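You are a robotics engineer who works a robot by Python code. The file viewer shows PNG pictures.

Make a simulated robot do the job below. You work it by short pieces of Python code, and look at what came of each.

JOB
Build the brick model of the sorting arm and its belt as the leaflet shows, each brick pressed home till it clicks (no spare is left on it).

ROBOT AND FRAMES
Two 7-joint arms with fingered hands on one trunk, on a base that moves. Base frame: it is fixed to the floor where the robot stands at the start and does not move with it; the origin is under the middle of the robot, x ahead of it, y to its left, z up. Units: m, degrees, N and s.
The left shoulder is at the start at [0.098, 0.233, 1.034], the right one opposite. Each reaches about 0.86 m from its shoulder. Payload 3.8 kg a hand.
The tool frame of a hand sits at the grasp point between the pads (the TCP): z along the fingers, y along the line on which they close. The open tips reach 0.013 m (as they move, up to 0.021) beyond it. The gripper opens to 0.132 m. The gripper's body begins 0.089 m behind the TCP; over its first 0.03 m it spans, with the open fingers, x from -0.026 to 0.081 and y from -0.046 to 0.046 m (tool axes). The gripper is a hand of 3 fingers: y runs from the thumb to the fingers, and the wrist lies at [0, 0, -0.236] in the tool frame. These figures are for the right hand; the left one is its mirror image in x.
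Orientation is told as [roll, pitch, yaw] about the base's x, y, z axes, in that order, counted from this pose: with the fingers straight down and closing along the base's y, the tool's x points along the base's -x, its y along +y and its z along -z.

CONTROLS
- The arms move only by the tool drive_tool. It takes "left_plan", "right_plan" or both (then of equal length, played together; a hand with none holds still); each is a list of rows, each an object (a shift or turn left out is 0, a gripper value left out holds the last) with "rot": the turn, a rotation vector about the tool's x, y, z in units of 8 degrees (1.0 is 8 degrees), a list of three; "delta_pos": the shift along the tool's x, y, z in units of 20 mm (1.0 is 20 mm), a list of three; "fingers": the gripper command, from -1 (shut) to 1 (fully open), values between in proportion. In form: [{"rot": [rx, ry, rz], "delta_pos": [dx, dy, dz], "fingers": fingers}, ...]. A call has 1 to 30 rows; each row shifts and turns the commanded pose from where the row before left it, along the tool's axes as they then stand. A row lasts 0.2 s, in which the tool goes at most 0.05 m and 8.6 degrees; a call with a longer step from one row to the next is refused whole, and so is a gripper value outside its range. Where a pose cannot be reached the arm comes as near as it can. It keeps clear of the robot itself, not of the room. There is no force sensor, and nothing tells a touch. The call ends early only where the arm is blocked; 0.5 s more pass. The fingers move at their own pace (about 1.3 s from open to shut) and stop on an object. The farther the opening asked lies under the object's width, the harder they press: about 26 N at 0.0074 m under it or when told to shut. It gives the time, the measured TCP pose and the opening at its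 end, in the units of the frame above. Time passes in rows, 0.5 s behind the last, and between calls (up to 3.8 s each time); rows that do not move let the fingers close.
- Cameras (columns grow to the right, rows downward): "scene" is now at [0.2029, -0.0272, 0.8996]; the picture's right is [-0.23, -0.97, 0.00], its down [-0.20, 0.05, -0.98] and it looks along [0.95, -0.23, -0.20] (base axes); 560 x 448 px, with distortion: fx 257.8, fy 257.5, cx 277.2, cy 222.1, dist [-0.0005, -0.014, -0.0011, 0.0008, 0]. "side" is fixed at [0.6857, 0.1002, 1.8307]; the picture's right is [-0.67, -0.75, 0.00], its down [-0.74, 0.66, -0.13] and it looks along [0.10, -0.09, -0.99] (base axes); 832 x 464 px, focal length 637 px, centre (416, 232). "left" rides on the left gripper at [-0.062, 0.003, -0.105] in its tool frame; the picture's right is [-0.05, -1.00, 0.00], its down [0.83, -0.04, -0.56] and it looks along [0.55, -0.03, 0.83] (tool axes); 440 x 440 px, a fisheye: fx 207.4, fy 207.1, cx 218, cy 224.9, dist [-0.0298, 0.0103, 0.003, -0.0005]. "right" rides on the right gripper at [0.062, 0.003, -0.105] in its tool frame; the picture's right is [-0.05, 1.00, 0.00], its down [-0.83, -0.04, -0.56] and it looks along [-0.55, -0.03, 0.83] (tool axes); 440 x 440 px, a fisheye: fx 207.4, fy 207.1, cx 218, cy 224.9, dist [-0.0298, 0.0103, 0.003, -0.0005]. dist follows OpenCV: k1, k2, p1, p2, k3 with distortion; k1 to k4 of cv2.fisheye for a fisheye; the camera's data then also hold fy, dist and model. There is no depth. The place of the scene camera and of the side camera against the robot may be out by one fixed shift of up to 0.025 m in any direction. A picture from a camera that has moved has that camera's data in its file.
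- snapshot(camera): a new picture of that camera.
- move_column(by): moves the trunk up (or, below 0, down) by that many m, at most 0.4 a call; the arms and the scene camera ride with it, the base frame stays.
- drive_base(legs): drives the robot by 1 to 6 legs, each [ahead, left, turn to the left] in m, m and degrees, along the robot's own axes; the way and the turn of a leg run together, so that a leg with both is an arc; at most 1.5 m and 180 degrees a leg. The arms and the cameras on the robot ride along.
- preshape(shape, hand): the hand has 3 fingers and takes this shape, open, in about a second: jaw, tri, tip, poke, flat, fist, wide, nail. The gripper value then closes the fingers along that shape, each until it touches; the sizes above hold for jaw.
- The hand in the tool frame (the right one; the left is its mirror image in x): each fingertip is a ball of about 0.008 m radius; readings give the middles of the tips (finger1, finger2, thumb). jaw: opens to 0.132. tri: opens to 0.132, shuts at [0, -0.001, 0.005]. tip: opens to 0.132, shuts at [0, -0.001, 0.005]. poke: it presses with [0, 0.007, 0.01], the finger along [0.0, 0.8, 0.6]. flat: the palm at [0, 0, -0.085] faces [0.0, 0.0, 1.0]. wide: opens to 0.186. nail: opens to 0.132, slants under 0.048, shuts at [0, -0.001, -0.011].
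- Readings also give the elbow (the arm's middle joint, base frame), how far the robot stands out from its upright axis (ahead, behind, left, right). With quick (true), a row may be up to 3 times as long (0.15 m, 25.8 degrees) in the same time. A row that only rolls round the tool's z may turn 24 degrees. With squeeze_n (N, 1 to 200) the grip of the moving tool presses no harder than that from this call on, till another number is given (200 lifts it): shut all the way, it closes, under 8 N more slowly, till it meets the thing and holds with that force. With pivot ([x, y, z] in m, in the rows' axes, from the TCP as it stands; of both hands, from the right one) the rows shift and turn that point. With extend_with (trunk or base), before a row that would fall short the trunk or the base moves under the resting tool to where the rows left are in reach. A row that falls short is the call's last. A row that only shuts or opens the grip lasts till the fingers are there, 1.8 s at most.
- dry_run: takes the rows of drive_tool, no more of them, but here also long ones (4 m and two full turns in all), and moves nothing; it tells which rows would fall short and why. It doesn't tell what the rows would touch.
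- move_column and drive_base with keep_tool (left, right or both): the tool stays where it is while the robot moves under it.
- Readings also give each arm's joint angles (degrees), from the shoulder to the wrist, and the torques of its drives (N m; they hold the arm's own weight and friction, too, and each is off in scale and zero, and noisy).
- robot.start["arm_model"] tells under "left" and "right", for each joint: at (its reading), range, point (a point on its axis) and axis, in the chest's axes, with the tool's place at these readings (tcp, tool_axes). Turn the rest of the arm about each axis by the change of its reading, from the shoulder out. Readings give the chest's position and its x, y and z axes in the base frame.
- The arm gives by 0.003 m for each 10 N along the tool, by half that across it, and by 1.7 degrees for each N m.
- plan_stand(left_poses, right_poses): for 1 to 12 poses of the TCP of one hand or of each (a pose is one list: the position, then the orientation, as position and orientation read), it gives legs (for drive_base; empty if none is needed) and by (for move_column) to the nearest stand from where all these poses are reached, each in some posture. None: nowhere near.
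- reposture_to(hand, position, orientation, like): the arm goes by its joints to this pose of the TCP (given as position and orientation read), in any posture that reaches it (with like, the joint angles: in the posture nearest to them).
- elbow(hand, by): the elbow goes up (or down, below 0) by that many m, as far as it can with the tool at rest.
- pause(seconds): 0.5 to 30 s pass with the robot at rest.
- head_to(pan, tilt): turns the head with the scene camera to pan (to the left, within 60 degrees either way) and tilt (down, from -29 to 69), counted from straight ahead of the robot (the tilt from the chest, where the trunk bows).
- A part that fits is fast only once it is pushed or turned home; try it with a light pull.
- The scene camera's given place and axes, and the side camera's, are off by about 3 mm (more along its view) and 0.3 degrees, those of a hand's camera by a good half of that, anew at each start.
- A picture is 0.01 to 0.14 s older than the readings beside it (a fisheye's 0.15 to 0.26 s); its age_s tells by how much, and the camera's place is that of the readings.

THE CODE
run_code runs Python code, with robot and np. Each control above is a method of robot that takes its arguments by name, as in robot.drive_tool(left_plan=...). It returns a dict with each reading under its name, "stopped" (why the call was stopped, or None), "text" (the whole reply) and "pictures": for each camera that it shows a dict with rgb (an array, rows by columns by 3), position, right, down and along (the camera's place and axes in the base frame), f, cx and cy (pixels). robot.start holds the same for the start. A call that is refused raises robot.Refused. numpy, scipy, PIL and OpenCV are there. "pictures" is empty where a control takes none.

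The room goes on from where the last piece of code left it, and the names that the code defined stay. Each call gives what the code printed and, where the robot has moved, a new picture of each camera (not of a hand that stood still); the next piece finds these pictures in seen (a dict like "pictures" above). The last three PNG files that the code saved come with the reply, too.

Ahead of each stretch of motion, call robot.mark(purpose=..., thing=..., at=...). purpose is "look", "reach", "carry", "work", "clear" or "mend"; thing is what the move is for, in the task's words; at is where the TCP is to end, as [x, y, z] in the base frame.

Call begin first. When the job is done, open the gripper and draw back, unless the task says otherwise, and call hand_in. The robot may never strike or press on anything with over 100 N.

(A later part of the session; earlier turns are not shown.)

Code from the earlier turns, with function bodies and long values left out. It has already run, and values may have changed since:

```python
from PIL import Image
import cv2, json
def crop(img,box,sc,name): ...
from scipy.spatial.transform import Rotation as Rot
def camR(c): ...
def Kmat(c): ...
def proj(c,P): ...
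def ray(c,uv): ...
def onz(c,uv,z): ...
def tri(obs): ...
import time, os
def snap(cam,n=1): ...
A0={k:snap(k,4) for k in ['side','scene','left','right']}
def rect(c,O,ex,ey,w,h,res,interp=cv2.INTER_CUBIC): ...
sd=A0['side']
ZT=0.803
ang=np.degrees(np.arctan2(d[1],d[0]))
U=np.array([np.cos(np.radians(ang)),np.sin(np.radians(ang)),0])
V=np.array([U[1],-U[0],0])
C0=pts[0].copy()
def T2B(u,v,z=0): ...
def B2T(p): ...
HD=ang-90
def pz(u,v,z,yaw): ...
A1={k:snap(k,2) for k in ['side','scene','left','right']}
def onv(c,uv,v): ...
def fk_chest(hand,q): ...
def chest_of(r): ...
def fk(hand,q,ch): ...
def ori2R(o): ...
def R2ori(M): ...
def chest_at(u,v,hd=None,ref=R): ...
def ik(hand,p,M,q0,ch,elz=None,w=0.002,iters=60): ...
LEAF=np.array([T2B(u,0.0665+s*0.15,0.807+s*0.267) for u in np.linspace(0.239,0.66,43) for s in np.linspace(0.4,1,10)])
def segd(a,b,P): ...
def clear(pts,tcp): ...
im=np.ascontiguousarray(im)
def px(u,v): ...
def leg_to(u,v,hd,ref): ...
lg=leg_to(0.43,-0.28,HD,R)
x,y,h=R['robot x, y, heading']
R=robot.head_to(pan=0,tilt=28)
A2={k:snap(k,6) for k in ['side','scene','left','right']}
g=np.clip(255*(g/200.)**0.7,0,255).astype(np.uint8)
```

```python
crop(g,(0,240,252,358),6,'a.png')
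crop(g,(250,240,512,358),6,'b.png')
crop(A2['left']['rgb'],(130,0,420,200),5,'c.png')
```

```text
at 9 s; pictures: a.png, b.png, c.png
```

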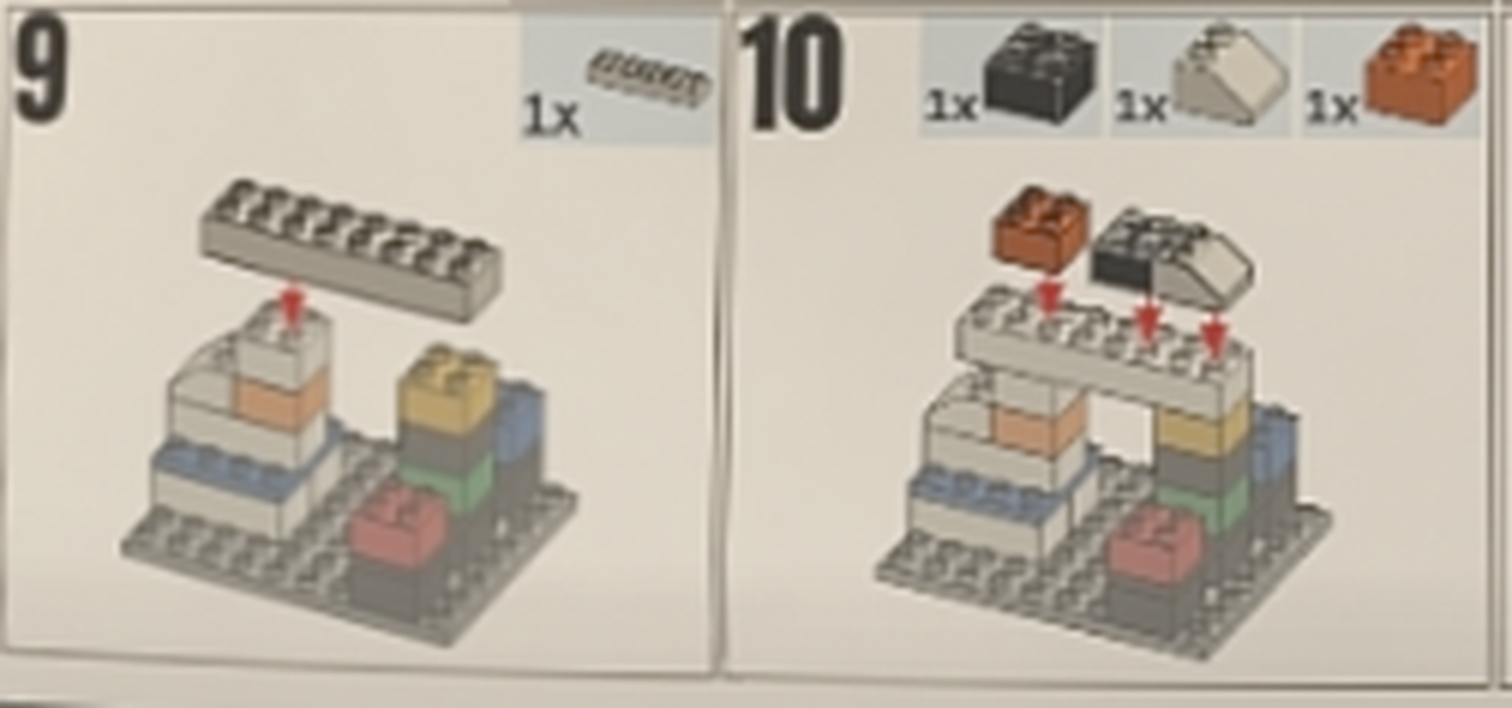

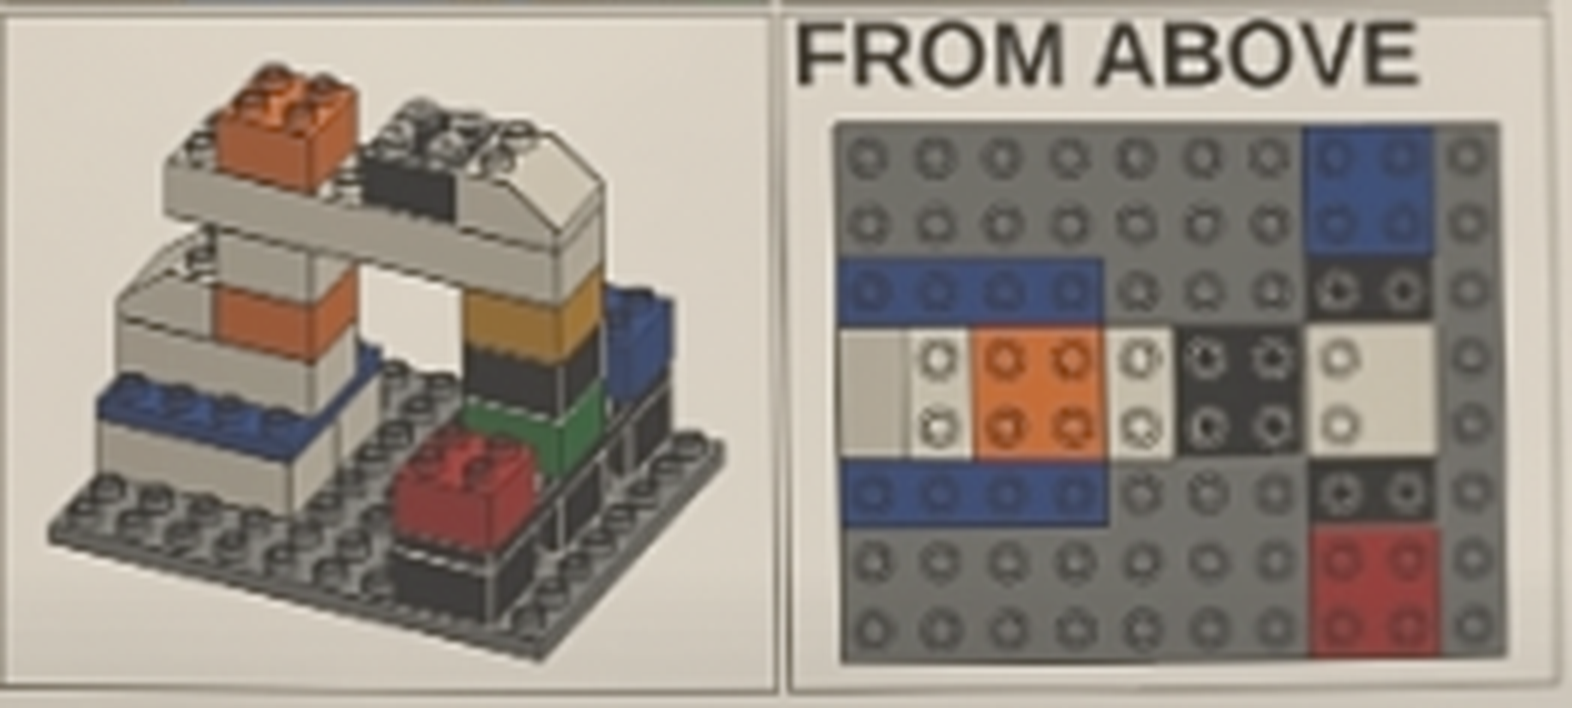

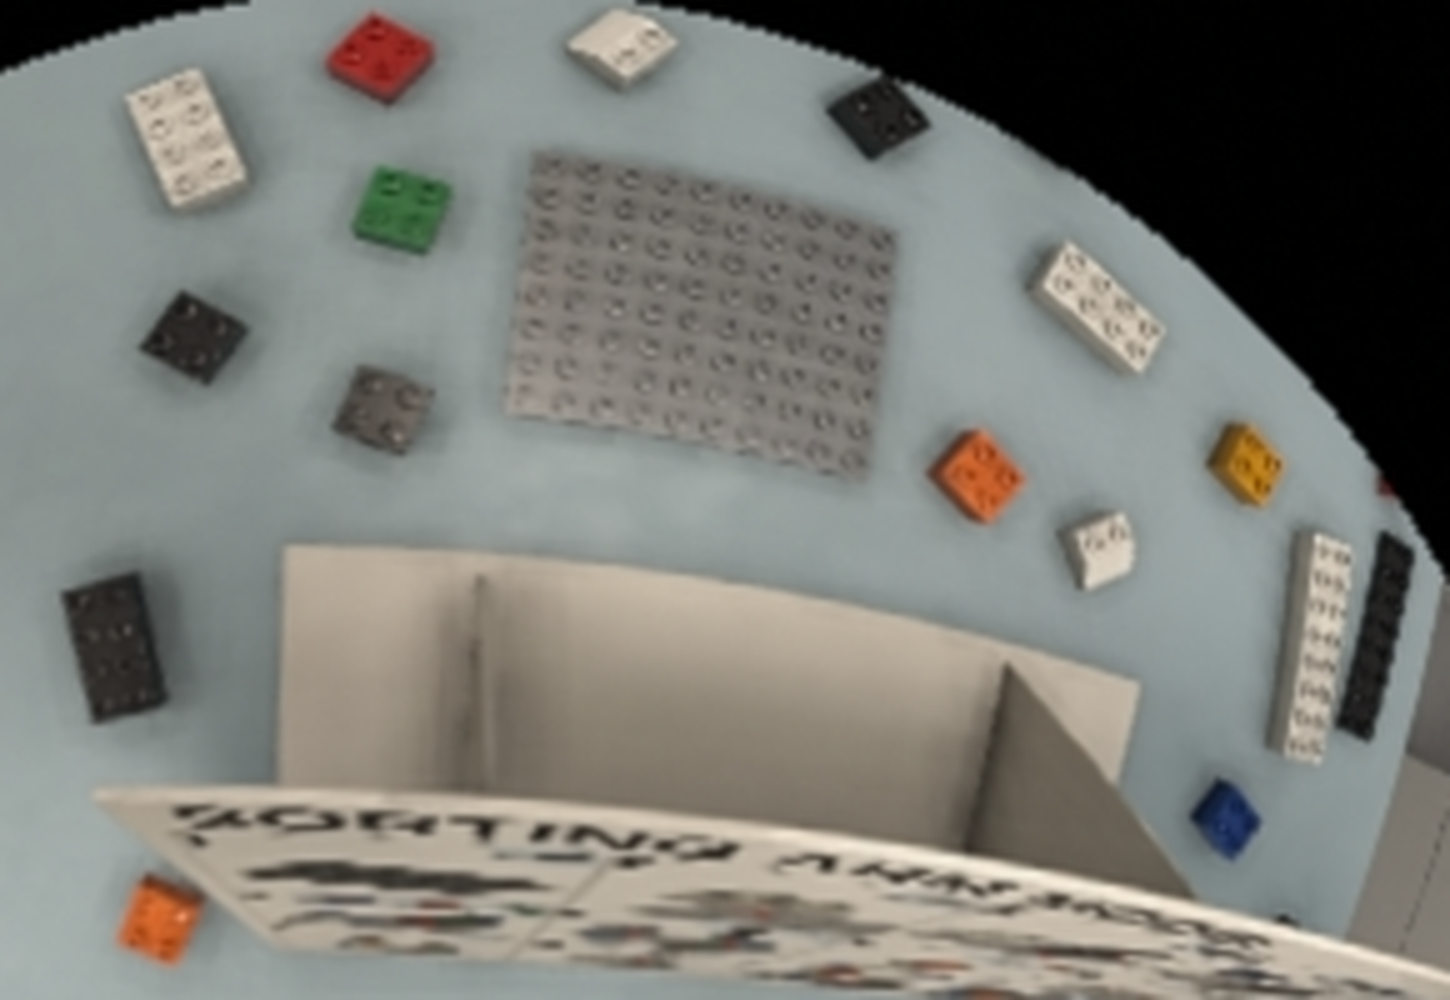

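```python
DIM=dict(p=0.016,gap=0.0002,H=0.0192,Hp=0.0064,rs=0.0048,hs=0.0036,rh=0.003,Hb=0.0064)
def Rz(d): return Rot.from_euler('z',d,degrees=True).as_matrix()
def mk(nx,ny,kind,pos,yaw,name=''): return dict(nx=nx,ny=ny,kind=kind,p=np.array(pos,float),M=Rz(yaw),name=name)
def hgt(o): return o.get('h',{'b':DIM['H'],'s':DIM['H'],'p':DIM['Hp'],'base':DIM['Hb']}[o['kind']])
def yaw_of(o): return np.degrees(np.arctan2(o['M'][1,0],o['M'][0,0]))
def corners(o,top=0):
    a=o['nx']*DIM['p']/2;b=o['ny']*DIM['p']/2;h=hgt(o)+top
    return np.array([[x,y,z] for z in (0,h) for x,y in ((-a,-b),(a,-b),(a,b),(-a,b))])@o['M'].T+o['p']
def outline(o,top=0,n=5):
    c=corners(o,top); E=[(0,1),(1,2),(2,3),(3,0),(4,5),(5,6),(6,7),(7,4)]
    return np.concatenate([np.linspace(c[i],c[j],n) for i,j in E])
NF=14
def hit(o,org,d):
    # slope: low side toward local +x.  returns t, class, nx, ny
    P=DIM['p'];a=o['nx']*P/2-DIM['gap']/2;b=o['ny']*P/2-DIM['gap']/2;h=hgt(o);rs=DIM['rs'];hs=DIM['hs'];rh=DIM['rh']
    e=((org-o['p'])@o['M']).astype(np.float32); D=d@o['M'].astype(np.float32); D[np.abs(D)<1e-7]=1e-7
    dx,dy,dz=D[...,0],D[...,1],D[...,2]
    tx0=(-np.sign(dx)*a-e[0])/dx;tx1=(np.sign(dx)*a-e[0])/dx
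    ty0=(-np.sign(dy)*b-e[1])/dy;ty1=(np.sign(dy)*b-e[1])/dy
    ta=(h-e[2])/dz;tb=-e[2]/dz;tz0=np.minimum(ta,tb);tz1=np.maximum(ta,tb)
    t0=np.maximum(np.maximum(tx0,ty0),tz0);t1=np.minimum(np.minimum(tx1,ty1),tz1)
    cl=np.where(t0==tz0,0,np.where(t0==tx0,np.where(dx<0,1,2),np.where(dy<0,3,4))).astype(np.int8)
    if o['kind']=='s':
        k=(h-DIM.get('lip',0.0045))/a; nd=k*dx+dz; nd[np.abs(nd)<1e-7]=1e-7; ts=(h-k*e[0]-e[2])/nd
        m=(nd<0)&(ts>t0); cl[m]=5; t0=np.where(m,ts,t0); t1=np.where(nd>0,np.minimum(t1,ts),t1)
    t=np.where((t0<t1)&(t0>0),t0,np.inf)
    tt=(h+hs-e[2])/dz; X=e[0]+tt*dx;Y=e[1]+tt*dy; Xm=e[0]+(tt+ta)/2*dx;Ym=e[1]+(tt+ta)/2*dy
    i=np.clip(np.floor(Xm/P+o['nx']/2),0,(o['nx']-1) if o['kind']!='s' else 0);j=np.clip(np.floor(Ym/P+o['ny']/2),0,o['ny']-1)
    X=X-(i+.5-o['nx']/2)*P;Y=Y-(j+.5-o['ny']/2)*P;r2=X*X+Y*Y
    A=dx*dx+dy*dy+1e-12;B=X*dx+Y*dy;disc=B*B-A*(r2-rs*rs);s=(-B-np.sqrt(np.maximum(disc,0)))/A
    ok=(dz<0)&(tt>0);top=ok&(r2<rs*rs);side=ok&~top&(disc>0)&(s>0)&(tt+s<ta)&(tt+s<t)
    nx=np.where(side,(X+s*dx)/rs,0);ny=np.where(side,(Y+s*dy)/rs,0)
    t=np.where(top,tt,np.where(side,tt+s,t));cl[top]=6;cl[side]=7
    hole=top&(r2<rh*rh);s2=(-B+np.sqrt(np.maximum(B*B-A*(r2-rh*rh),0)))/A
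    wall=hole&(-s2*dz<DIM.get('dh',0.003));cl[hole]=13;cl[wall]=10
    nx=np.where(wall,(X+s2*dx)/rh,nx);ny=np.where(wall,(Y+s2*dy)/rh,ny)
    return t,cl,nx,ny
class View:
    def __init__(s,c,focus,ss=3,pad=7,sig=0.7,hp=2.2,mask=None,gamma=1.0):
        s.c=c;s.ss=ss;s.sig=sig;s.hp=hp
        uv=np.concatenate([proj(c,outline(o,DIM['hs'])) for o in focus]);Hh,W=c['rgb'].shape[:2]
        s.x0,s.y0=np.maximum(np.floor(uv.min(0)).astype(int)-pad,0);s.x1,s.y1=np.minimum(np.ceil(uv.max(0)).astype(int)+pad+1,[W,Hh])
        s.w=s.x1-s.x0;s.h=s.y1-s.y0
        X,Y=np.meshgrid((np.arange(s.w*ss)+.5)/ss-.5+s.x0,(np.arange(s.h*ss)+.5)/ss-.5+s.y0)
        rg=np.random.default_rng(0);X=X+(rg.random(X.shape)-.5)/ss*.6;Y=Y+(rg.random(X.shape)-.5)/ss*.6
        s.d=ray(c,np.c_[X.ravel(),Y.ravel()]).reshape(s.h*ss,s.w*ss,3).astype(np.float32)
        s.I=(c['img'] if 'img' in c else c['rgb']).astype(np.float32)[s.y0:s.y1,s.x0:s.x1]
        s.Ig=255*(s.I/255)**gamma
        m=np.zeros((s.h,s.w),np.uint8)
        for o in focus: cv2.fillConvexPoly(m,cv2.convexHull(np.round(proj(c,outline(o,DIM['hs']))-[s.x0,s.y0]).astype(np.int32)),1)
        m=cv2.dilate(m,np.ones((7,7),np.uint8))>0
        bad=np.zeros((Hh,W),bool) if mask is None else mask.copy()
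        if c.get('model')=='fisheye':
            yy,xx=np.mgrid[:Hh,:W];bad|=np.hypot(xx-c['cx'],yy-c['cy'])>216
        s.good=(~bad[s.y0:s.y1,s.x0:s.x1]).astype(np.float32); s.m=m&(s.good>0)
        s.nrm=np.maximum(cv2.GaussianBlur(s.good,(0,0),hp),1e-3)
        s.Y=np.stack([s.hpf(s.Ig[...,k])[s.m] for k in range(3)],1); s.wt=np.ones(len(s.Y),np.float32); s.cache={}
    def hpf(s,a): return a-cv2.GaussianBlur(a*s.good,(0,0),s.hp)/s.nrm
    def trace(s,objs):
        ss=s.ss;T=np.full(s.d.shape[:2],np.inf,np.float32);ID=np.full(T.shape,-1,np.int16);NX=np.zeros_like(T);NY=np.zeros_like(T)
        for n,o in enumerate(objs):
            key=(o['p'].tobytes(),o['M'].tobytes(),hgt(o),o['nx'],o['ny'],tuple(DIM.values()))
            if key not in s.cache:
                uv=proj(s.c,outline(o,DIM['hs']))-[s.x0,s.y0]
                a=np.maximum(np.floor(uv.min(0)).astype(int)-1,0)*ss;b=np.maximum(np.minimum(np.ceil(uv.max(0)).astype(int)+2,[s.w,s.h]),0)*ss
                sl=(slice(a[1],b[1]),slice(a[0],b[0]))
                if len(s.cache)>40: s.cache={}
                s.cache[key]=(sl,hit(o,s.c['position'],s.d[sl])) if (b>a).all() else None
            if s.cache[key] is None: continue
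            sl,(t,cl,nx,ny)=s.cache[key];m=t<T[sl]
            T[sl][m]=t[m];ID[sl][m]=n*NF+cl[m].astype(np.int16);NX[sl][m]=nx[m];NY[sl][m]=ny[m]
        return ID,NX,NY
    def feats(s,objs,ids=None):
        ID,NX,NY=s.trace(objs);ss=s.ss;n=s.w*s.h;K=len(objs)*NF
        if not hasattr(s,'pix'): s.pix=(np.arange(s.h*ss)[:,None]//ss*s.w+np.arange(s.w*ss)[None]//ss)
        m=ID>=0;i=ID[m].astype(np.int64);px=s.pix[m];cy=(i%NF==7)|(i%NF==10)
        F=np.bincount(np.r_[i*n+px,(i[cy]+1)*n+px[cy],(i[cy]+2)*n+px[cy]],np.r_[np.ones(len(i)),NX[m][cy],NY[m][cy]],K*n).reshape(K,s.h,s.w).astype(np.float32)/ss**2
        if ids is None: ids=np.where(np.abs(F[:,s.m]).sum(1)>2)[0]
        return np.stack([s.hpf(cv2.GaussianBlur(F[k],(0,0),s.sig))[s.m] for k in ids],1),ids
    def res(s,objs,ids=None):
        F,ids=s.feats(objs,ids);Fw=F*s.wt[:,None]
        co=np.linalg.solve((Fw.T@Fw).astype(float)+0.02*np.eye(F.shape[1]),(Fw.T@(s.Y*s.wt[:,None])).astype(float))
        return (s.Y-F@co),ids
def fit(views,build,x0,steps,iters=8,robust=True,prior=None,verbose=False):
    x=np.array(x0,float);steps=np.array(steps,float)
    def ob(x):
        o=build(x); return o if isinstance(o[0],list) else [o]*len(views)
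    for it in range(iters):
        O=ob(x);rs=[];idl=[];sg=[]
        for v,o in zip(views,O):
            r,ids=v.res(o);n=np.linalg.norm(r,axis=1)
            if robust and it>1:
                v.wt=(1/np.sqrt(1+(n/(3*np.median(n)+2))**2)).astype(np.float32);r,ids=v.res(o,ids)
            sg.append(np.sqrt(np.mean((r*v.wt[:,None])**2)));rs.append((r*v.wt[:,None]).ravel()/sg[-1]);idl.append(ids)
        r0=np.concatenate(rs)
        def rr(x): return np.concatenate([(v.res(o,i)[0]*v.wt[:,None]).ravel()/g for v,o,i,g in zip(views,ob(x),idl,sg)])
        J=np.stack([(rr(x+np.eye(len(x))[k]*steps)-rr(x-np.eye(len(x))[k]*steps))/2 for k in range(len(x))],1)
        Hs=J.T@J+1e-6*np.eye(len(x));g=J.T@r0
        if prior is not None:
            w=15*(steps/np.array(prior))**2;Hs=Hs+np.diag(w);g=g+w*(x-x0)/steps
        dx=-np.linalg.solve(Hs,g)
        cs=[np.sum(rr(x+a*dx*steps)**2) for a in (1,2,3.5)];a=(1,2,3.5)[int(np.argmin(cs))]
        x=x+a*dx*steps
        if verbose: print(it,x,np.round(sg,2))
        if np.abs(a*dx).max()<0.08 and it>2: break
    ex=[1-np.sum(v.res(o)[0]**2)/np.sum(v.Y**2) for v,o in zip(views,ob(x))]
    return x,np.sqrt(15*np.diag(np.linalg.inv(Hs)))*steps,np.round(ex,2)
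def moved(o,dx=0,dy=0,dz=0,dyaw=0,rx=0,ry=0):
    n=dict(o);n['p']=o['p']+[dx,dy,dz];n['M']=Rz(dyaw)@o['M']@Rot.from_rotvec(np.radians([rx,ry,0])).as_matrix();return n
def overlay(c,objs,focus=None,sc=6,pad=12,gam=0.7):
    v=View(c,focus or objs,ss=sc,pad=pad);X,Y=np.meshgrid((np.arange(v.w*sc)+.5)/sc-.5+v.x0,(np.arange(v.h*sc)+.5)/sc-.5+v.y0)
    v.d=ray(c,np.c_[X.ravel(),Y.ravel()]).reshape(v.h*sc,v.w*sc,3).astype(np.float32)
    ID=v.trace(objs)[0];ID[ID%NF==13]-=3*(ID[ID%NF==13]>=0)
    im=cv2.resize(np.clip(255*(v.I/255)**gam,0,255).astype(np.uint8),None,fx=sc,fy=sc,interpolation=cv2.INTER_CUBIC);raw=im.copy()
    e=(ID!=np.roll(ID,1,0))|(ID!=np.roll(ID,1,1));im[e]=(255,0,255)
    return im,raw
def tile(ims,W=1500):
    rows=[];cur=[];w=0
    for i in ims:
        if w+i.shape[1]>W and cur: rows.append(cur);cur=[];w=0
        cur.append(i);w+=i.shape[1]
    rows.append(cur);W=max(sum(i.shape[1] for i in r) for r in rows);out=[]
    for r in rows:
        h=max(i.shape[0] for i in r);a=np.concatenate([np.pad(i,((0,h-i.shape[0]),(0,0),(0,0))) for i in r],1);out.append(np.pad(a,((0,0),(0,W-a.shape[1]),(0,0))))
    return np.concatenate(out,0)
# initial guesses from the top view (pixel centre, yaw of local x in picture, ccw)
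G={'wA':(4,2,'b',273,277,-68),'redA':(2,2,'b',383,223,-35),'slA':(2,2,'s',523,198,140),'k1':(2,2,'b',686,209,45),'k2':(2,2,'b',813,166,-14),
'green':(2,2,'b',402,334,-17),'k3':(2,2,'b',285,419,-35),'k4':(2,2,'b',400,468,-15),'wB':(4,2,'b',852,297,-24),'orA':(2,2,'b',772,450,-36),'slB':(2,2,'s',879,473,-60),
'yel':(2,2,'b',1002,364,-22),'bpl':(4,4,'p',1067,207,-25),'w22':(2,2,'b',1224,215,-4),'redB':(2,2,'b',1191,299,4),'kpl':(8,2,'p',1197,448,88),'w28':(8,2,'b',1109,481,-84),
'blue':(2,2,'b',1059,642,-28),'k5':(2,2,'b',1179,742,48),'wC':(4,2,'b',1077,853,87),'orB':(2,2,'b',260,809,-17),'base':(10,8,'base',588,381,-2)}
OB={}
for k,(nx,ny,kd,x,y,a) in G.items():
    o=mk(nx,ny,kd,[0,0,0],ang+180+a,k);uv=proj(sd,T2B(0.9-x*.0007,0.65-y*.0007,ZT+.019));p=onz(sd,uv,ZT+hgt(o))[0];p[2]=ZT;o['p']=p;OB[k]=o
t=time.time()
for k,o in OB.items():
    v=View(sd,[o],sig=0.5);x,s_,ex=fit([v],lambda x:[moved(o,x[0],x[1],0,x[2])],[0,0,0],[.0005,.0005,1.],iters=8);OB[k]=moved(o,x[0],x[1],0,x[2]);print(k,B2T(OB[k]['p']),round(yaw_of(OB[k])-ang-180,1)%360,x,ex)
print(time.time()-t)
Image.fromarray(tile([overlay(sd,[o],sc=5,pad=4)[0] for o in OB.values()])).save('a.png')
```

```text
wA [0.7108 0.4558 0.803 ] 292.7 [0.0014 0.0015 0.6861] [0.69]
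redA [0.6338 0.496  0.803 ] 326.7 [ 0.003  -0.0003  1.7399] [0.61]
slA [0.5363 0.5139 0.803 ] 140.6 [ 0.0036 -0.0003  0.571 ] [0.69]
k1 [0.4209 0.505  0.803 ] 45.69999999999999 [ 0.0018 -0.0003  0.7466] [0.58]
k2 [0.3309 0.5355 0.803 ] 344.3 [ 0.0012 -0.0013 -1.6648] [0.63]
green [0.6197 0.4172 0.803 ] 343.9 [0.0016 0.     0.9025] [0.59]
k3 [0.7027 0.3577 0.803 ] 326.9 [0.0024 0.0008 1.8855] [0.66]
k4 [0.622  0.3226 0.803 ] 340.5 [ 0.0018  0.0012 -4.5133] [0.54]
wB [0.3041 0.4425 0.803 ] 337.0 [ 0.0007 -0.0001  1.0114] [0.65]
orA [0.3597 0.336  0.803 ] 327.6 [ 0.0008 -0.0007  3.6172] [0.61]
slB [0.2845 0.3192 0.803 ] 306.1 [ 0.0001 -0.0004  6.0724] [0.7]
yel [0.1981 0.3963 0.803 ] 338.3 [ 0.0004 -0.0013  0.2621] [0.53]
bpl [0.1507 0.5103 0.803 ] 336.4 [ 0.0003 -0.0002  1.4239] [0.57]
w22 [0.0439 0.4998 0.803 ] 355.8 [ 0.0008  0.0002 -0.1808] [0.71]
redB [0.0658 0.4415 0.803 ] 9.0 [ 0.0002 -0.001   5.0194] [0.64]
kpl [0.0579 0.3396 0.803 ] 88.19999999999999 [-0.     -0.0008  0.1731] [0.57]
w28 [0.1244 0.3139 0.803 ] 275.6 [ 0.001  -0.     -0.4005] [0.66]
blue [0.1579 0.2013 0.803 ] 331.9 [-0.0001 -0.0011 -0.0671] [0.64]
k5 [0.0733 0.1304 0.803 ] 44.39999999999998 [-0.0012 -0.0009 -3.6422] [0.51]
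wC [0.1467 0.0529 0.803 ] 86.10000000000002 [ 0.0004  0.0004 -0.9401] [0.67]
orB [0.7187 0.0832 0.803 ] 336.8 [ 0.0002  0.001  -6.1655] [0.64]
base [0.4902 0.3867 0.803 ] 358.0 [ 0.0002  0.     -0.0373] [0.35]
4.733886957168579
at 9 s; pictures: a.png
```

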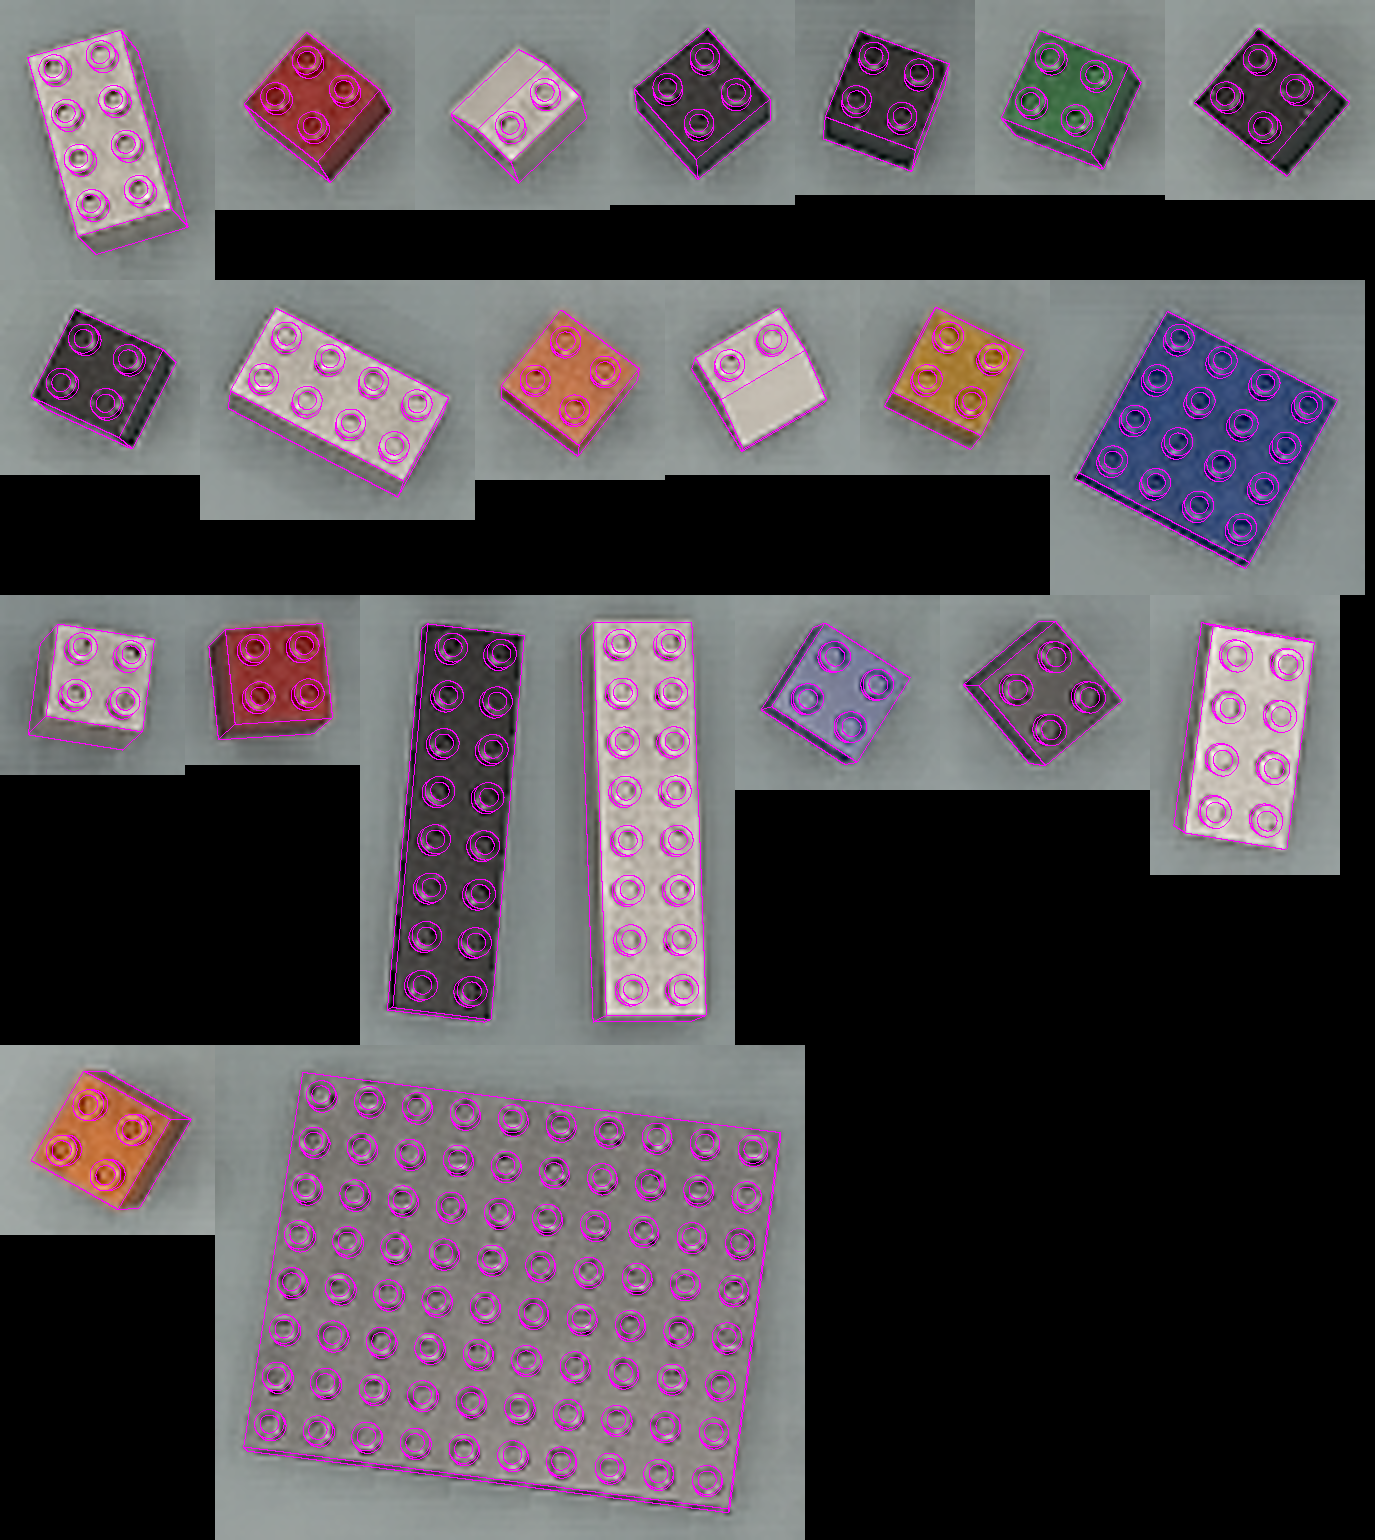

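```python
def fingermask(c,grow=3):
    I=c['img'] if 'img' in c else c['rgb'].astype(np.float32);I=cv2.GaussianBlur(I,(0,0),0.8);r,g,b=I[...,0],I[...,1],I[...,2]
    m=(g>1.35*r+3)&(b>1.25*r+2)&(b>0.72*g)&(b<1.25*g)
    m=cv2.morphologyEx(m.astype(np.uint8),cv2.MORPH_OPEN,np.ones((3,3),np.uint8))
    return cv2.dilate(m,cv2.getStructuringElement(cv2.MORPH_ELLIPSE,(2*grow+1,2*grow+1)))>0
def coarse(c,objs,x0=(0,0,0),rng=0.016,st=0.002):
    v=View(c,objs,ss=2,pad=20,sig=1.2,hp=4,mask=fingermask(c));v.m=v.good>0;v.Y=np.stack([v.hpf(v.Ig[...,k])[v.m] for k in range(3)],1);v.wt=np.ones(len(v.Y),np.float32)
    best=min((np.sum(v.res([moved(o,x0[0]+a,x0[1]+b,x0[2]) for o in objs])[0]**2),a,b) for a in np.arange(-rng,rng+1e-6,st) for b in np.arange(-rng,rng+1e-6,st))
    return np.array([x0[0]+best[1],x0[1]+best[2],x0[2]])
sets=[(A0['right'],['k5','wC','w28','kpl','yel','redB','bpl']),(A1['right'],['k5','wC','w28','kpl','yel','redB','bpl','blue']),(A2['right'],['k5','wC','w28','kpl','yel','redB','bpl','blue']),
(A0['left'],['k5','wC','blue']),(A1['left'],['k5','wC','blue','w28']),(A2['left'],['wA','green','k3','k4','orA','slB','wB','yel','redA'])]
for c,ks in sets:
    x0=coarse(c,[OB[ks[0]]],rng=0.016,st=0.004)
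    ob=[moved(OB[k],*x0) for k in ks]
    vs=[View(c,[o],mask=fingermask(c)) for o in ob]
    x,s_,ex=fit(vs,lambda x:[[moved(o,*x)] for o in ob],[0,0,0],[.0005,.0005,.0005],iters=14)
    print(x0,x+x0,s_,ex)
```

```text
[-0.016 -0.004  0.   ] [-0.0129  0.001  -0.0072] [0.     0.     0.0001] [0.82 0.78 0.85 0.84 0.85 0.78 0.91]
[-0.012  0.     0.   ] [-0.0124  0.0001 -0.0073] [0.0001 0.     0.0001] [0.85 0.82 0.83 0.88 0.84 0.81 0.89 0.9 ]
[-0.012  0.004  0.   ] [-0.0151 -0.0002 -0.0078] [0.     0.0001 0.0001] [0.84 0.75 0.72 0.9  0.84 0.82 0.88 0.7 ]
[-0.012  0.004  0.   ] [-0.0121  0.0004 -0.0069] [0.     0.0001 0.0001] [0.9  0.9  0.87]
[-0.008  0.004  0.   ] [-0.0082  0.0021 -0.0067] [0.0001 0.0001 0.0001] [0.89 0.88 0.88 0.83]
[-0.012 -0.004  0.   ] [-0.0156 -0.0002 -0.0088] [0.     0.0001 0.0001] [0.78 0.84 0.86 0.59 0.87 0.86 0.78 0.86 0.74]
at 9 s; pictures: none, as the robot has not moved
```

```python
SH=np.array([-0.0135,0.0003,-0.0075])
for k in OB: OB[k]=moved(OB[k],*SH)
ZT=OB['base']['p'][2]; C0=C0+[SH[0],SH[1],0]; LEAF=LEAF+SH
print(ZT)
c=A0['scene'];ims=[]
for k in ['wC','k5','blue','w28','kpl','bpl']:
    o=moved(OB[k],*(-SH));v=View(c,[o],sig=0.6)
    x,s_,ex=fit([v],lambda x:[moved(o,*x)],[0,0,0,0],[.0007,.0005,.0005,1],iters=20,prior=[.003,.003,.003,2]);o=moved(o,*x)
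    v=View(c,[o],sig=0.6)
    def bd(x):
        n=moved(o,*x[:4]);n['h']=x[4];return [n]
    x2,s_,ex=fit([v],bd,[0,0,0,0,hgt(o)],[.0007,.0005,.0005,1,.0004],iters=20,prior=[.003,.003,.003,2,.005])
    print(k,x,x2,s_,ex);ims+=list(overlay(c,bd(x2),sc=7,pad=4))
Image.fromarray(tile(ims)).save('a.png')
```

```text
0.7955000000000001
wC [-0.0046  0.0021  0.0008  0.3249] [-0.0019  0.0003  0.002   0.4199  0.0178] [0.0004 0.0001 0.0003 0.3781 0.0003] [0.15]
k5 [ 0.0029 -0.0001  0.0045  0.1447] [-0.0002  0.     -0.     -0.2674  0.0195] [0.0002 0.0001 0.0001 0.195  0.0001] [0.67]
blue [0.0025 0.0006 0.0048 1.5026] [ 0.002  -0.0003 -0.0004  0.6142  0.0191] [0.0005 0.0002 0.0002 0.4771 0.0002] [0.52]
w28 [ 0.0062 -0.0017  0.0041 -0.4716] [ 0.0007 -0.0004 -0.0007 -0.2149  0.02  ] [0.0003 0.0002 0.0002 0.2012 0.0002] [0.45]
kpl [-0.0012  0.0008 -0.     -0.5107] [-0.0018  0.0009 -0.0035  0.3041  0.0104] [0.0004 0.0004 0.0004 0.399  0.0004] [0.24]
bpl [ 0.0014  0.0014 -0.0003  0.9261] [-0.0033  0.0015 -0.0081  0.4139  0.0152] [0.0011 0.0007 0.0005 1.0071 0.0006] [0.26]
at 9 s; pictures: a.png
```

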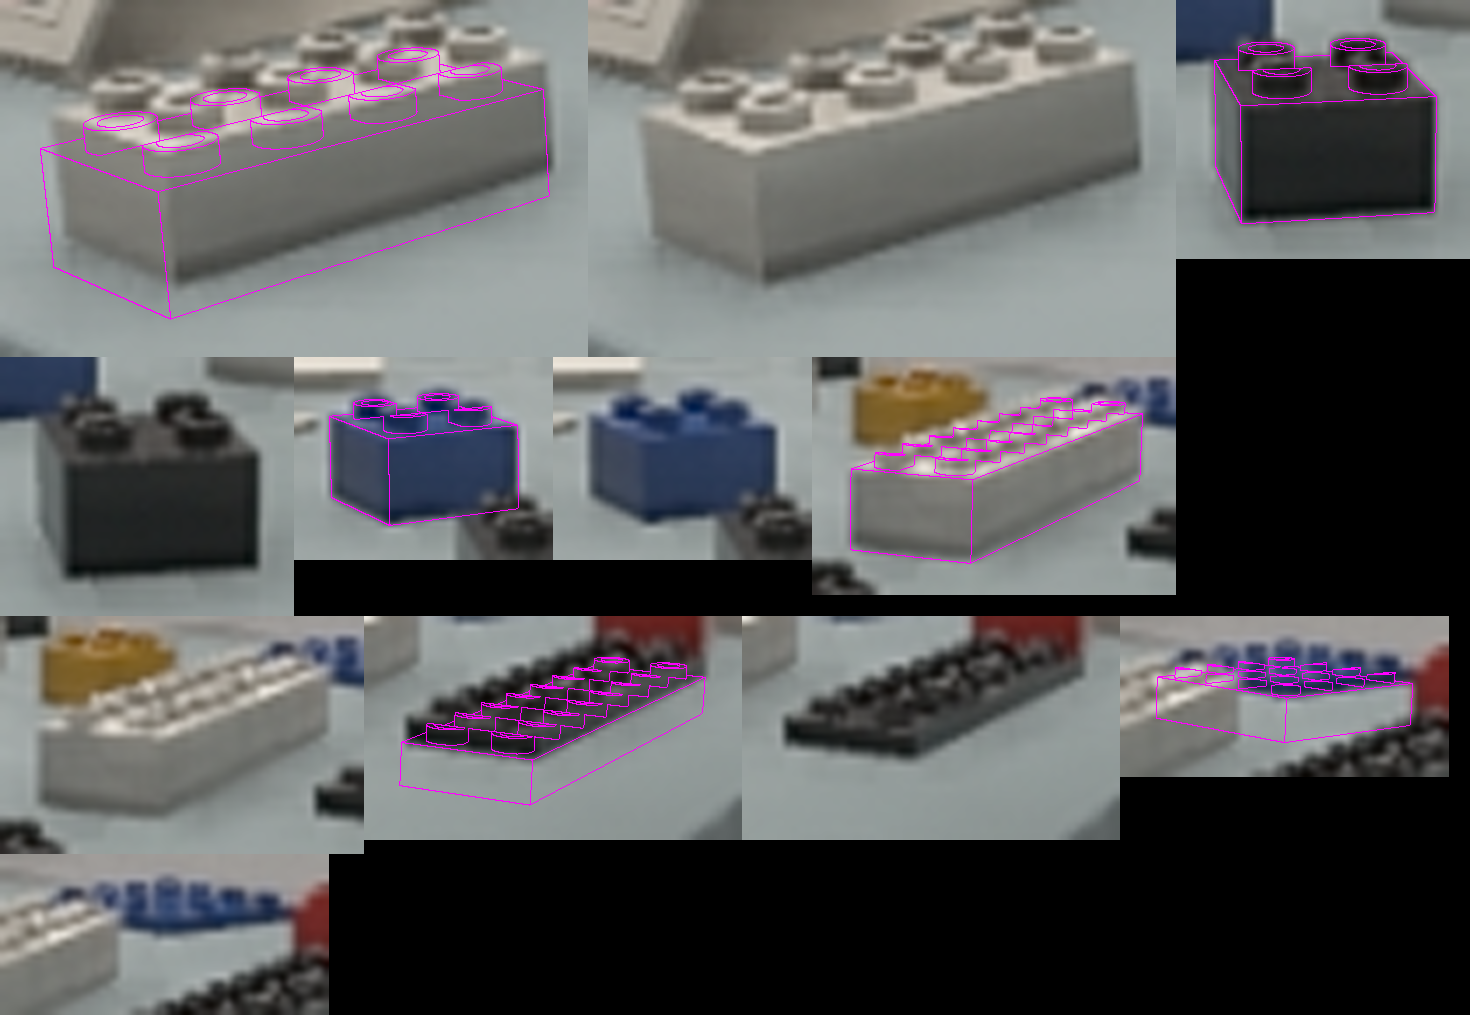

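```python
ims=[]
for k in ['wC','kpl','bpl']:
    o=moved(OB[k],*(-SH+[.003,0,.0045]));v=View(c,[o],sig=0.6)
    x,s_,ex=fit([v],lambda x:[moved(o,*x)],[0,0,0,0],[.0007,.0005,.0005,1],iters=20,prior=[.003,.003,.003,2]);o=moved(o,*x)
    v=View(c,[o],sig=0.6)
    def bd(x):
        n=moved(o,*x[:4]);n['h']=x[4]
        if k=='wC': DIM['rs'],DIM['hs'],DIM['rh']=x[5:8]
        return [n]
    ex0=[DIM['rs'],DIM['hs'],DIM['rh']] if k=='wC' else []
    x2,s_,ex=fit([v],bd,[0,0,0,0,hgt(o)]+ex0,[.0007,.0005,.0005,1,.0004]+[.0003]*len(ex0),iters=20,prior=[.003,.003,.003,2,.005]+[.003]*len(ex0))
    print(k,x,x2,s_,ex);ims+=list(overlay(c,bd(x2),sc=7,pad=4))
Image.fromarray(tile(ims)).save('a.png')
print(DIM)
```

```text
wC [-0.0062  0.0014  0.0012  0.0274] [ 0.0003  0.     -0.0002 -0.1119  0.0193  0.0047  0.0038  0.0024] [0.0002 0.0001 0.0001 0.1378 0.0001 0.0001 0.     0.0001] [0.61]
kpl [-0.0023 -0.0003  0.0011  0.2596] [-0.0017  0.0008  0.0004  0.0234  0.0067] [0.0003 0.0002 0.0001 0.1707 0.0002] [0.62]
bpl [ 0.0002 -0.0008  0.0013 -0.1667] [ 0.0012 -0.     -0.0001 -0.4192  0.0067] [0.0008 0.0006 0.0003 0.7391 0.0004] [0.46]
{'p': 0.016, 'gap': 0.0002, 'H': 0.0192, 'Hp': 0.0064, 'rs': np.float64(0.004679674753453579), 'hs': np.float64(0.0037930136916377935), 'rh': np.float64(0.002392738345145896), 'Hb': 0.0064}
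at 9 s; pictures: a.png
```

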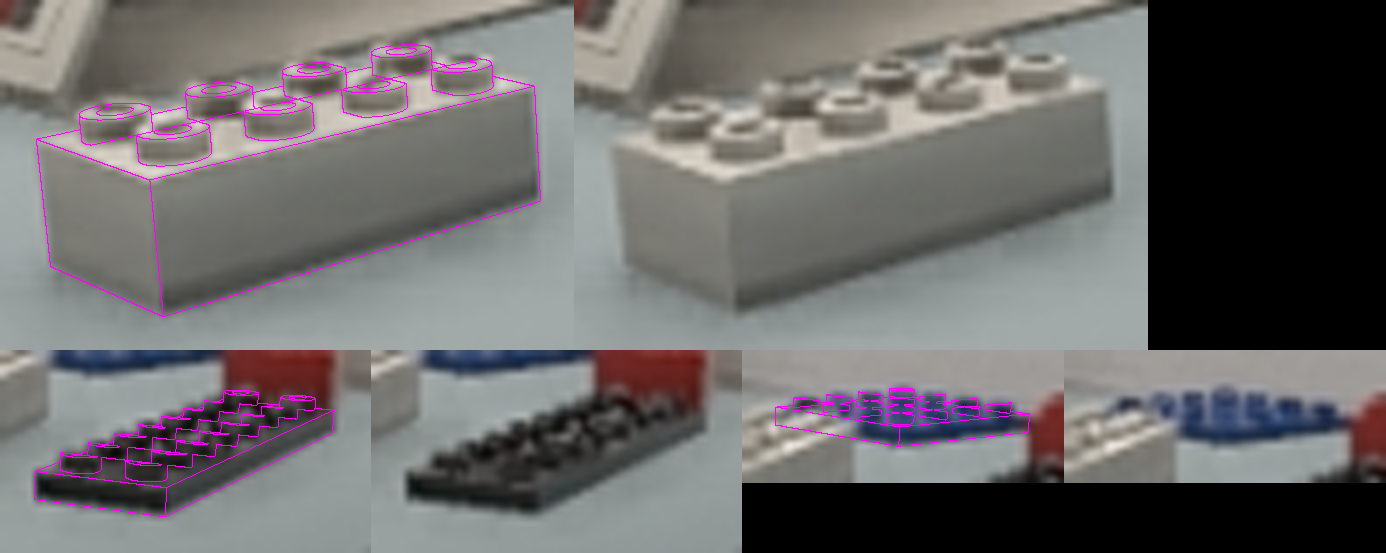

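```python
DIM.update(rs=0.0048,hs=0.0036,rh=0.0025)
from scipy.spatial.transform import Slerp
def Myaw(a): return ori2R([0,0,HD+a])      # fingers straight down, a = turn from the table heading
def pose(hand,r=None):
    r=r or R; return np.array(r[hand+'_position']),ori2R(r[hand+'_orientation'])
def rel_yaw(M,hand):
    a=R2ori(M)[2]-HD; lo=-25 if hand=='right' else -170
    return (a-lo)%360+lo
def fcmd(w): return float(np.clip(2*w/0.132-1,-1,1))
def path(p0,a0,wps,vmax=0.04,wmax=8.2,acc=0.014,vend=0.004,rad=0.03):
    # wps: list of (pos, yaw); corners rounded; returns poses per row
    K=[np.r_[p0,a0]]+[np.r_[w[0],w[1]] for w in wps];Q=[K[0]]
    for i in range(1,len(K)-1):
        a,b,c_=K[i-1],K[i],K[i+1];la=np.linalg.norm((b-a)[:3])+1e-9;lb=np.linalg.norm((c_-b)[:3])+1e-9
        s=b+(a-b)*min(rad/la,.5);e=b+(c_-b)*min(rad/lb,.5);Q+=list(np.linspace(Q[-1],s,30)[1:])
        Q+=[(1-t)**2*s+2*t*(1-t)*b+t*t*e for t in np.linspace(0,1,20)[1:]]
    Q+=list(np.linspace(Q[-1],K[-1],40)[1:]);Q=np.array(Q);D=np.diff(Q,axis=0)
    ds=np.maximum(np.linalg.norm(D[:,:3],axis=1),np.abs(D[:,3])*vmax/wmax)+1e-9;s=np.r_[0,np.cumsum(ds)];sm=(s[1:]+s[:-1])/2
    v=np.minimum(vmax,np.minimum(np.sqrt(0.008**2+2*acc*sm),np.sqrt(vend**2+2*acc*0.7*(s[-1]-sm))))
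    t=np.r_[0,np.cumsum(ds/v)];n=max(1,int(np.ceil(t[-1])));ts=np.linspace(0,t[-1],n+1)[1:]
    return np.stack([np.interp(ts,t,Q[:,k]) for k in range(4)],1)
def rows_from(p0,M0,poses,f=None):
    rows=[];p,M=p0,M0
    for i,(pn,Mn) in enumerate(poses):
        r={'delta_pos':[float(x) for x in M.T@(pn-p)/0.02],'rot':[float(x) for x in np.degrees(Rot.from_matrix(M.T@Mn).as_rotvec())/8]}
        if f is not None:
            fi=f[i] if hasattr(f,'__len__') else f
            if fi is not None: r['fingers']=float(fi)
        rows.append(r);p,M=pn,Mn
    return rows
CMD={h:pose(h) for h in ['left','right']}
FLOG=[];LOG=[]
def plan(hand,wps,f=None,start=None,**kw):
    p0,M0=start or CMD[hand];a0=rel_yaw(M0,hand);Q=path(p0,a0,wps,**kw);n=len(Q)
    tilt=Rot.from_matrix(Myaw(a0).T@M0).as_rotvec()
    poses=[(q[:3],Myaw(q[3])@Rot.from_rotvec(tilt*max(0,1-(i+1)/min(n,4))).as_matrix()) for i,q in enumerate(Q)]
    return rows_from(p0,M0,poses,f),poses
def report(hand):
    p,M=pose(hand);pc,Mc=CMD[hand];q=R[hand+'_joint angles'];pts=fk(hand,q,chest_of(R))[2]
    print(hand,'T',B2T(p),'yaw %.1f'%rel_yaw(M,hand),'err mm',np.round((p-pc)*1000,1),'rot err',np.round(np.degrees(Rot.from_matrix(Mc.T@M).as_rotvec()),2),'w',R[hand+'_width'],'stopped',R['stopped'])
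    print('  q',q,'elbow',B2T(R[hand+'_elbow']),'clear',np.round(clear(pts,p),3),'chest',R['chest position'],'t',R['clock']);print('  tips',R[hand+'_fingertips'],'tau',R[hand+'_joint torques'])
def run(hand,rows,poses,quiet=False,**kw):
    global R
    R=robot.drive_tool(**{hand+'_plan':rows},**kw);CMD[hand]=poses[-1]
    FLOG.append((hand,R[hand+'_shape'],R[hand+'_width'],R[hand+'_fingertips']));LOG.append((hand,poses[-1],{k:v for k,v in R.items() if k!='pictures'}))
    if R['stopped'] or not quiet: report(hand)
    if R['stopped']: print(R['text'][:400]);CMD[hand]=pose(hand)
    return R
def dry(hand,rows): r=robot.dry_run(**{hand+'_plan':rows});print(len(rows),'rows:',r['text']);return r
def L3(p): return [round(float(x),4) for x in p]
def gyaw(o,near,across='y',sym=180):
    # tool yaw whose closing axis lies along the brick's local axis `across`
    a=yaw_of(o)+(90 if across=='y' else 0)-90-HD
    return a+np.round((near-a)/sym)*sym
o=OB['wC'];a=gyaw(o,0);print(a)
tgt=o['p']+[0,0,0.065]
rows,poses=plan('right',[(T2B(0.15,0.10,1.03),a/2),(tgt,a)],f=fcmd(0.056))
dry('right',rows)
for elz in [1.0,1.1,1.15,1.2]:
    q,e,eo,pts=ik('right',o['p']+[0,0,.025],Myaw(a),R['right_joint angles'],chest_of(R),elz);print(np.round(q),e,B2T(pts[3]))
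```

```text
-3.940105499603625
10 rows: every row is in reach
right fingertips at the last pose, as now bent (base frame): [[0.524, 0.066, 0.855], [0.539, 0.048, 0.855], [0.416, -0.037, 0.856]]
[  28.   65.  -18.  135. -113.  103.  151.] 1.938500909737866e-07 [-0.0853 -0.127   1.    ]
[  45.   82.  -42.  136. -106.   83.  158.] 3.300815178423224e-07 [-0.107  -0.0994  1.1   ]
[  63.   88.  -65.  137. -104.   73.  161.] 4.3991756379997586e-07 [-0.1033 -0.0823  1.15  ]
[  91.   90.  -98.  137. -104.   63.  164.] 4.21906433803211e-07 [-0.0894 -0.0622  1.1999]
at 9 s; pictures: scene, side
```

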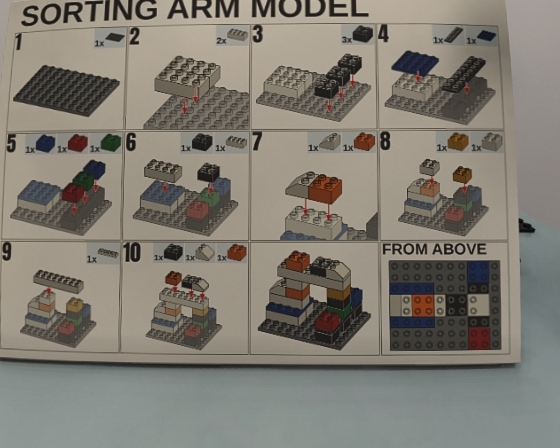

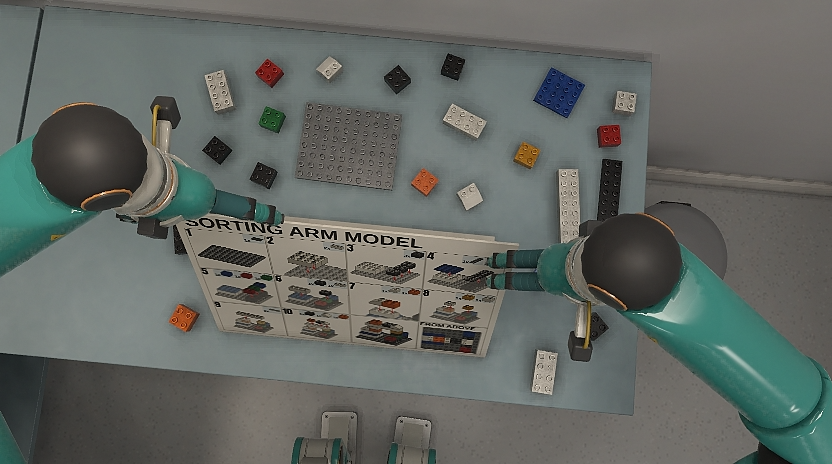

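```python
tgt=o['p']+[0,0,0.055]
rows,poses=plan('right',[(T2B(0.16,0.10,1.03),a/2),(tgt,a)],f=fcmd(0.05))
robot.mark(purpose="reach",thing="white 2x4 brick (step 2)",at=L3(o['p']+[0,0,0.024]))
run('right',rows,poses);
cR=snap('right',3)
print(cR['position'],pose('right')[1].T@(cR['position']-pose('right')[0]), camR(cR)@pose('right')[1])
crop(cR['rgb'],(110,110,330,330),4,'a.png')
```

```text
right T [0.1482 0.0538 0.8506] yaw -3.9 err mm [1.7 0.4 0.1] rot err [ 0.    0.1  -0.04] w 0.0485 stopped None
  q [66.2, 90.5, -62.3, 138.3, -98.7, 75.5, 160.7] elbow [-0.1025 -0.0861  1.1657] clear [0.407 0.177 0.116] chest [0.4727, 0.4322, 1.1458] t 11.9
  tips [[0.012, 0.0338, 0.0043], [-0.0116, 0.0326, 0.0053], [-0.0001, -0.0336, 0.0034]] tau [7.47, 7.81, 3.58, 0.82, -0.1, 0.03, 0.09]
[0.4384 0.0616 0.9562] [ 0.0626  0.003  -0.1055] [[-0.0512  0.9986 -0.0003]
 [-0.8301 -0.0428 -0.5559]
 [-0.5552 -0.0282  0.8312]]
at 12 s; pictures: scene, right, side, a.png
```

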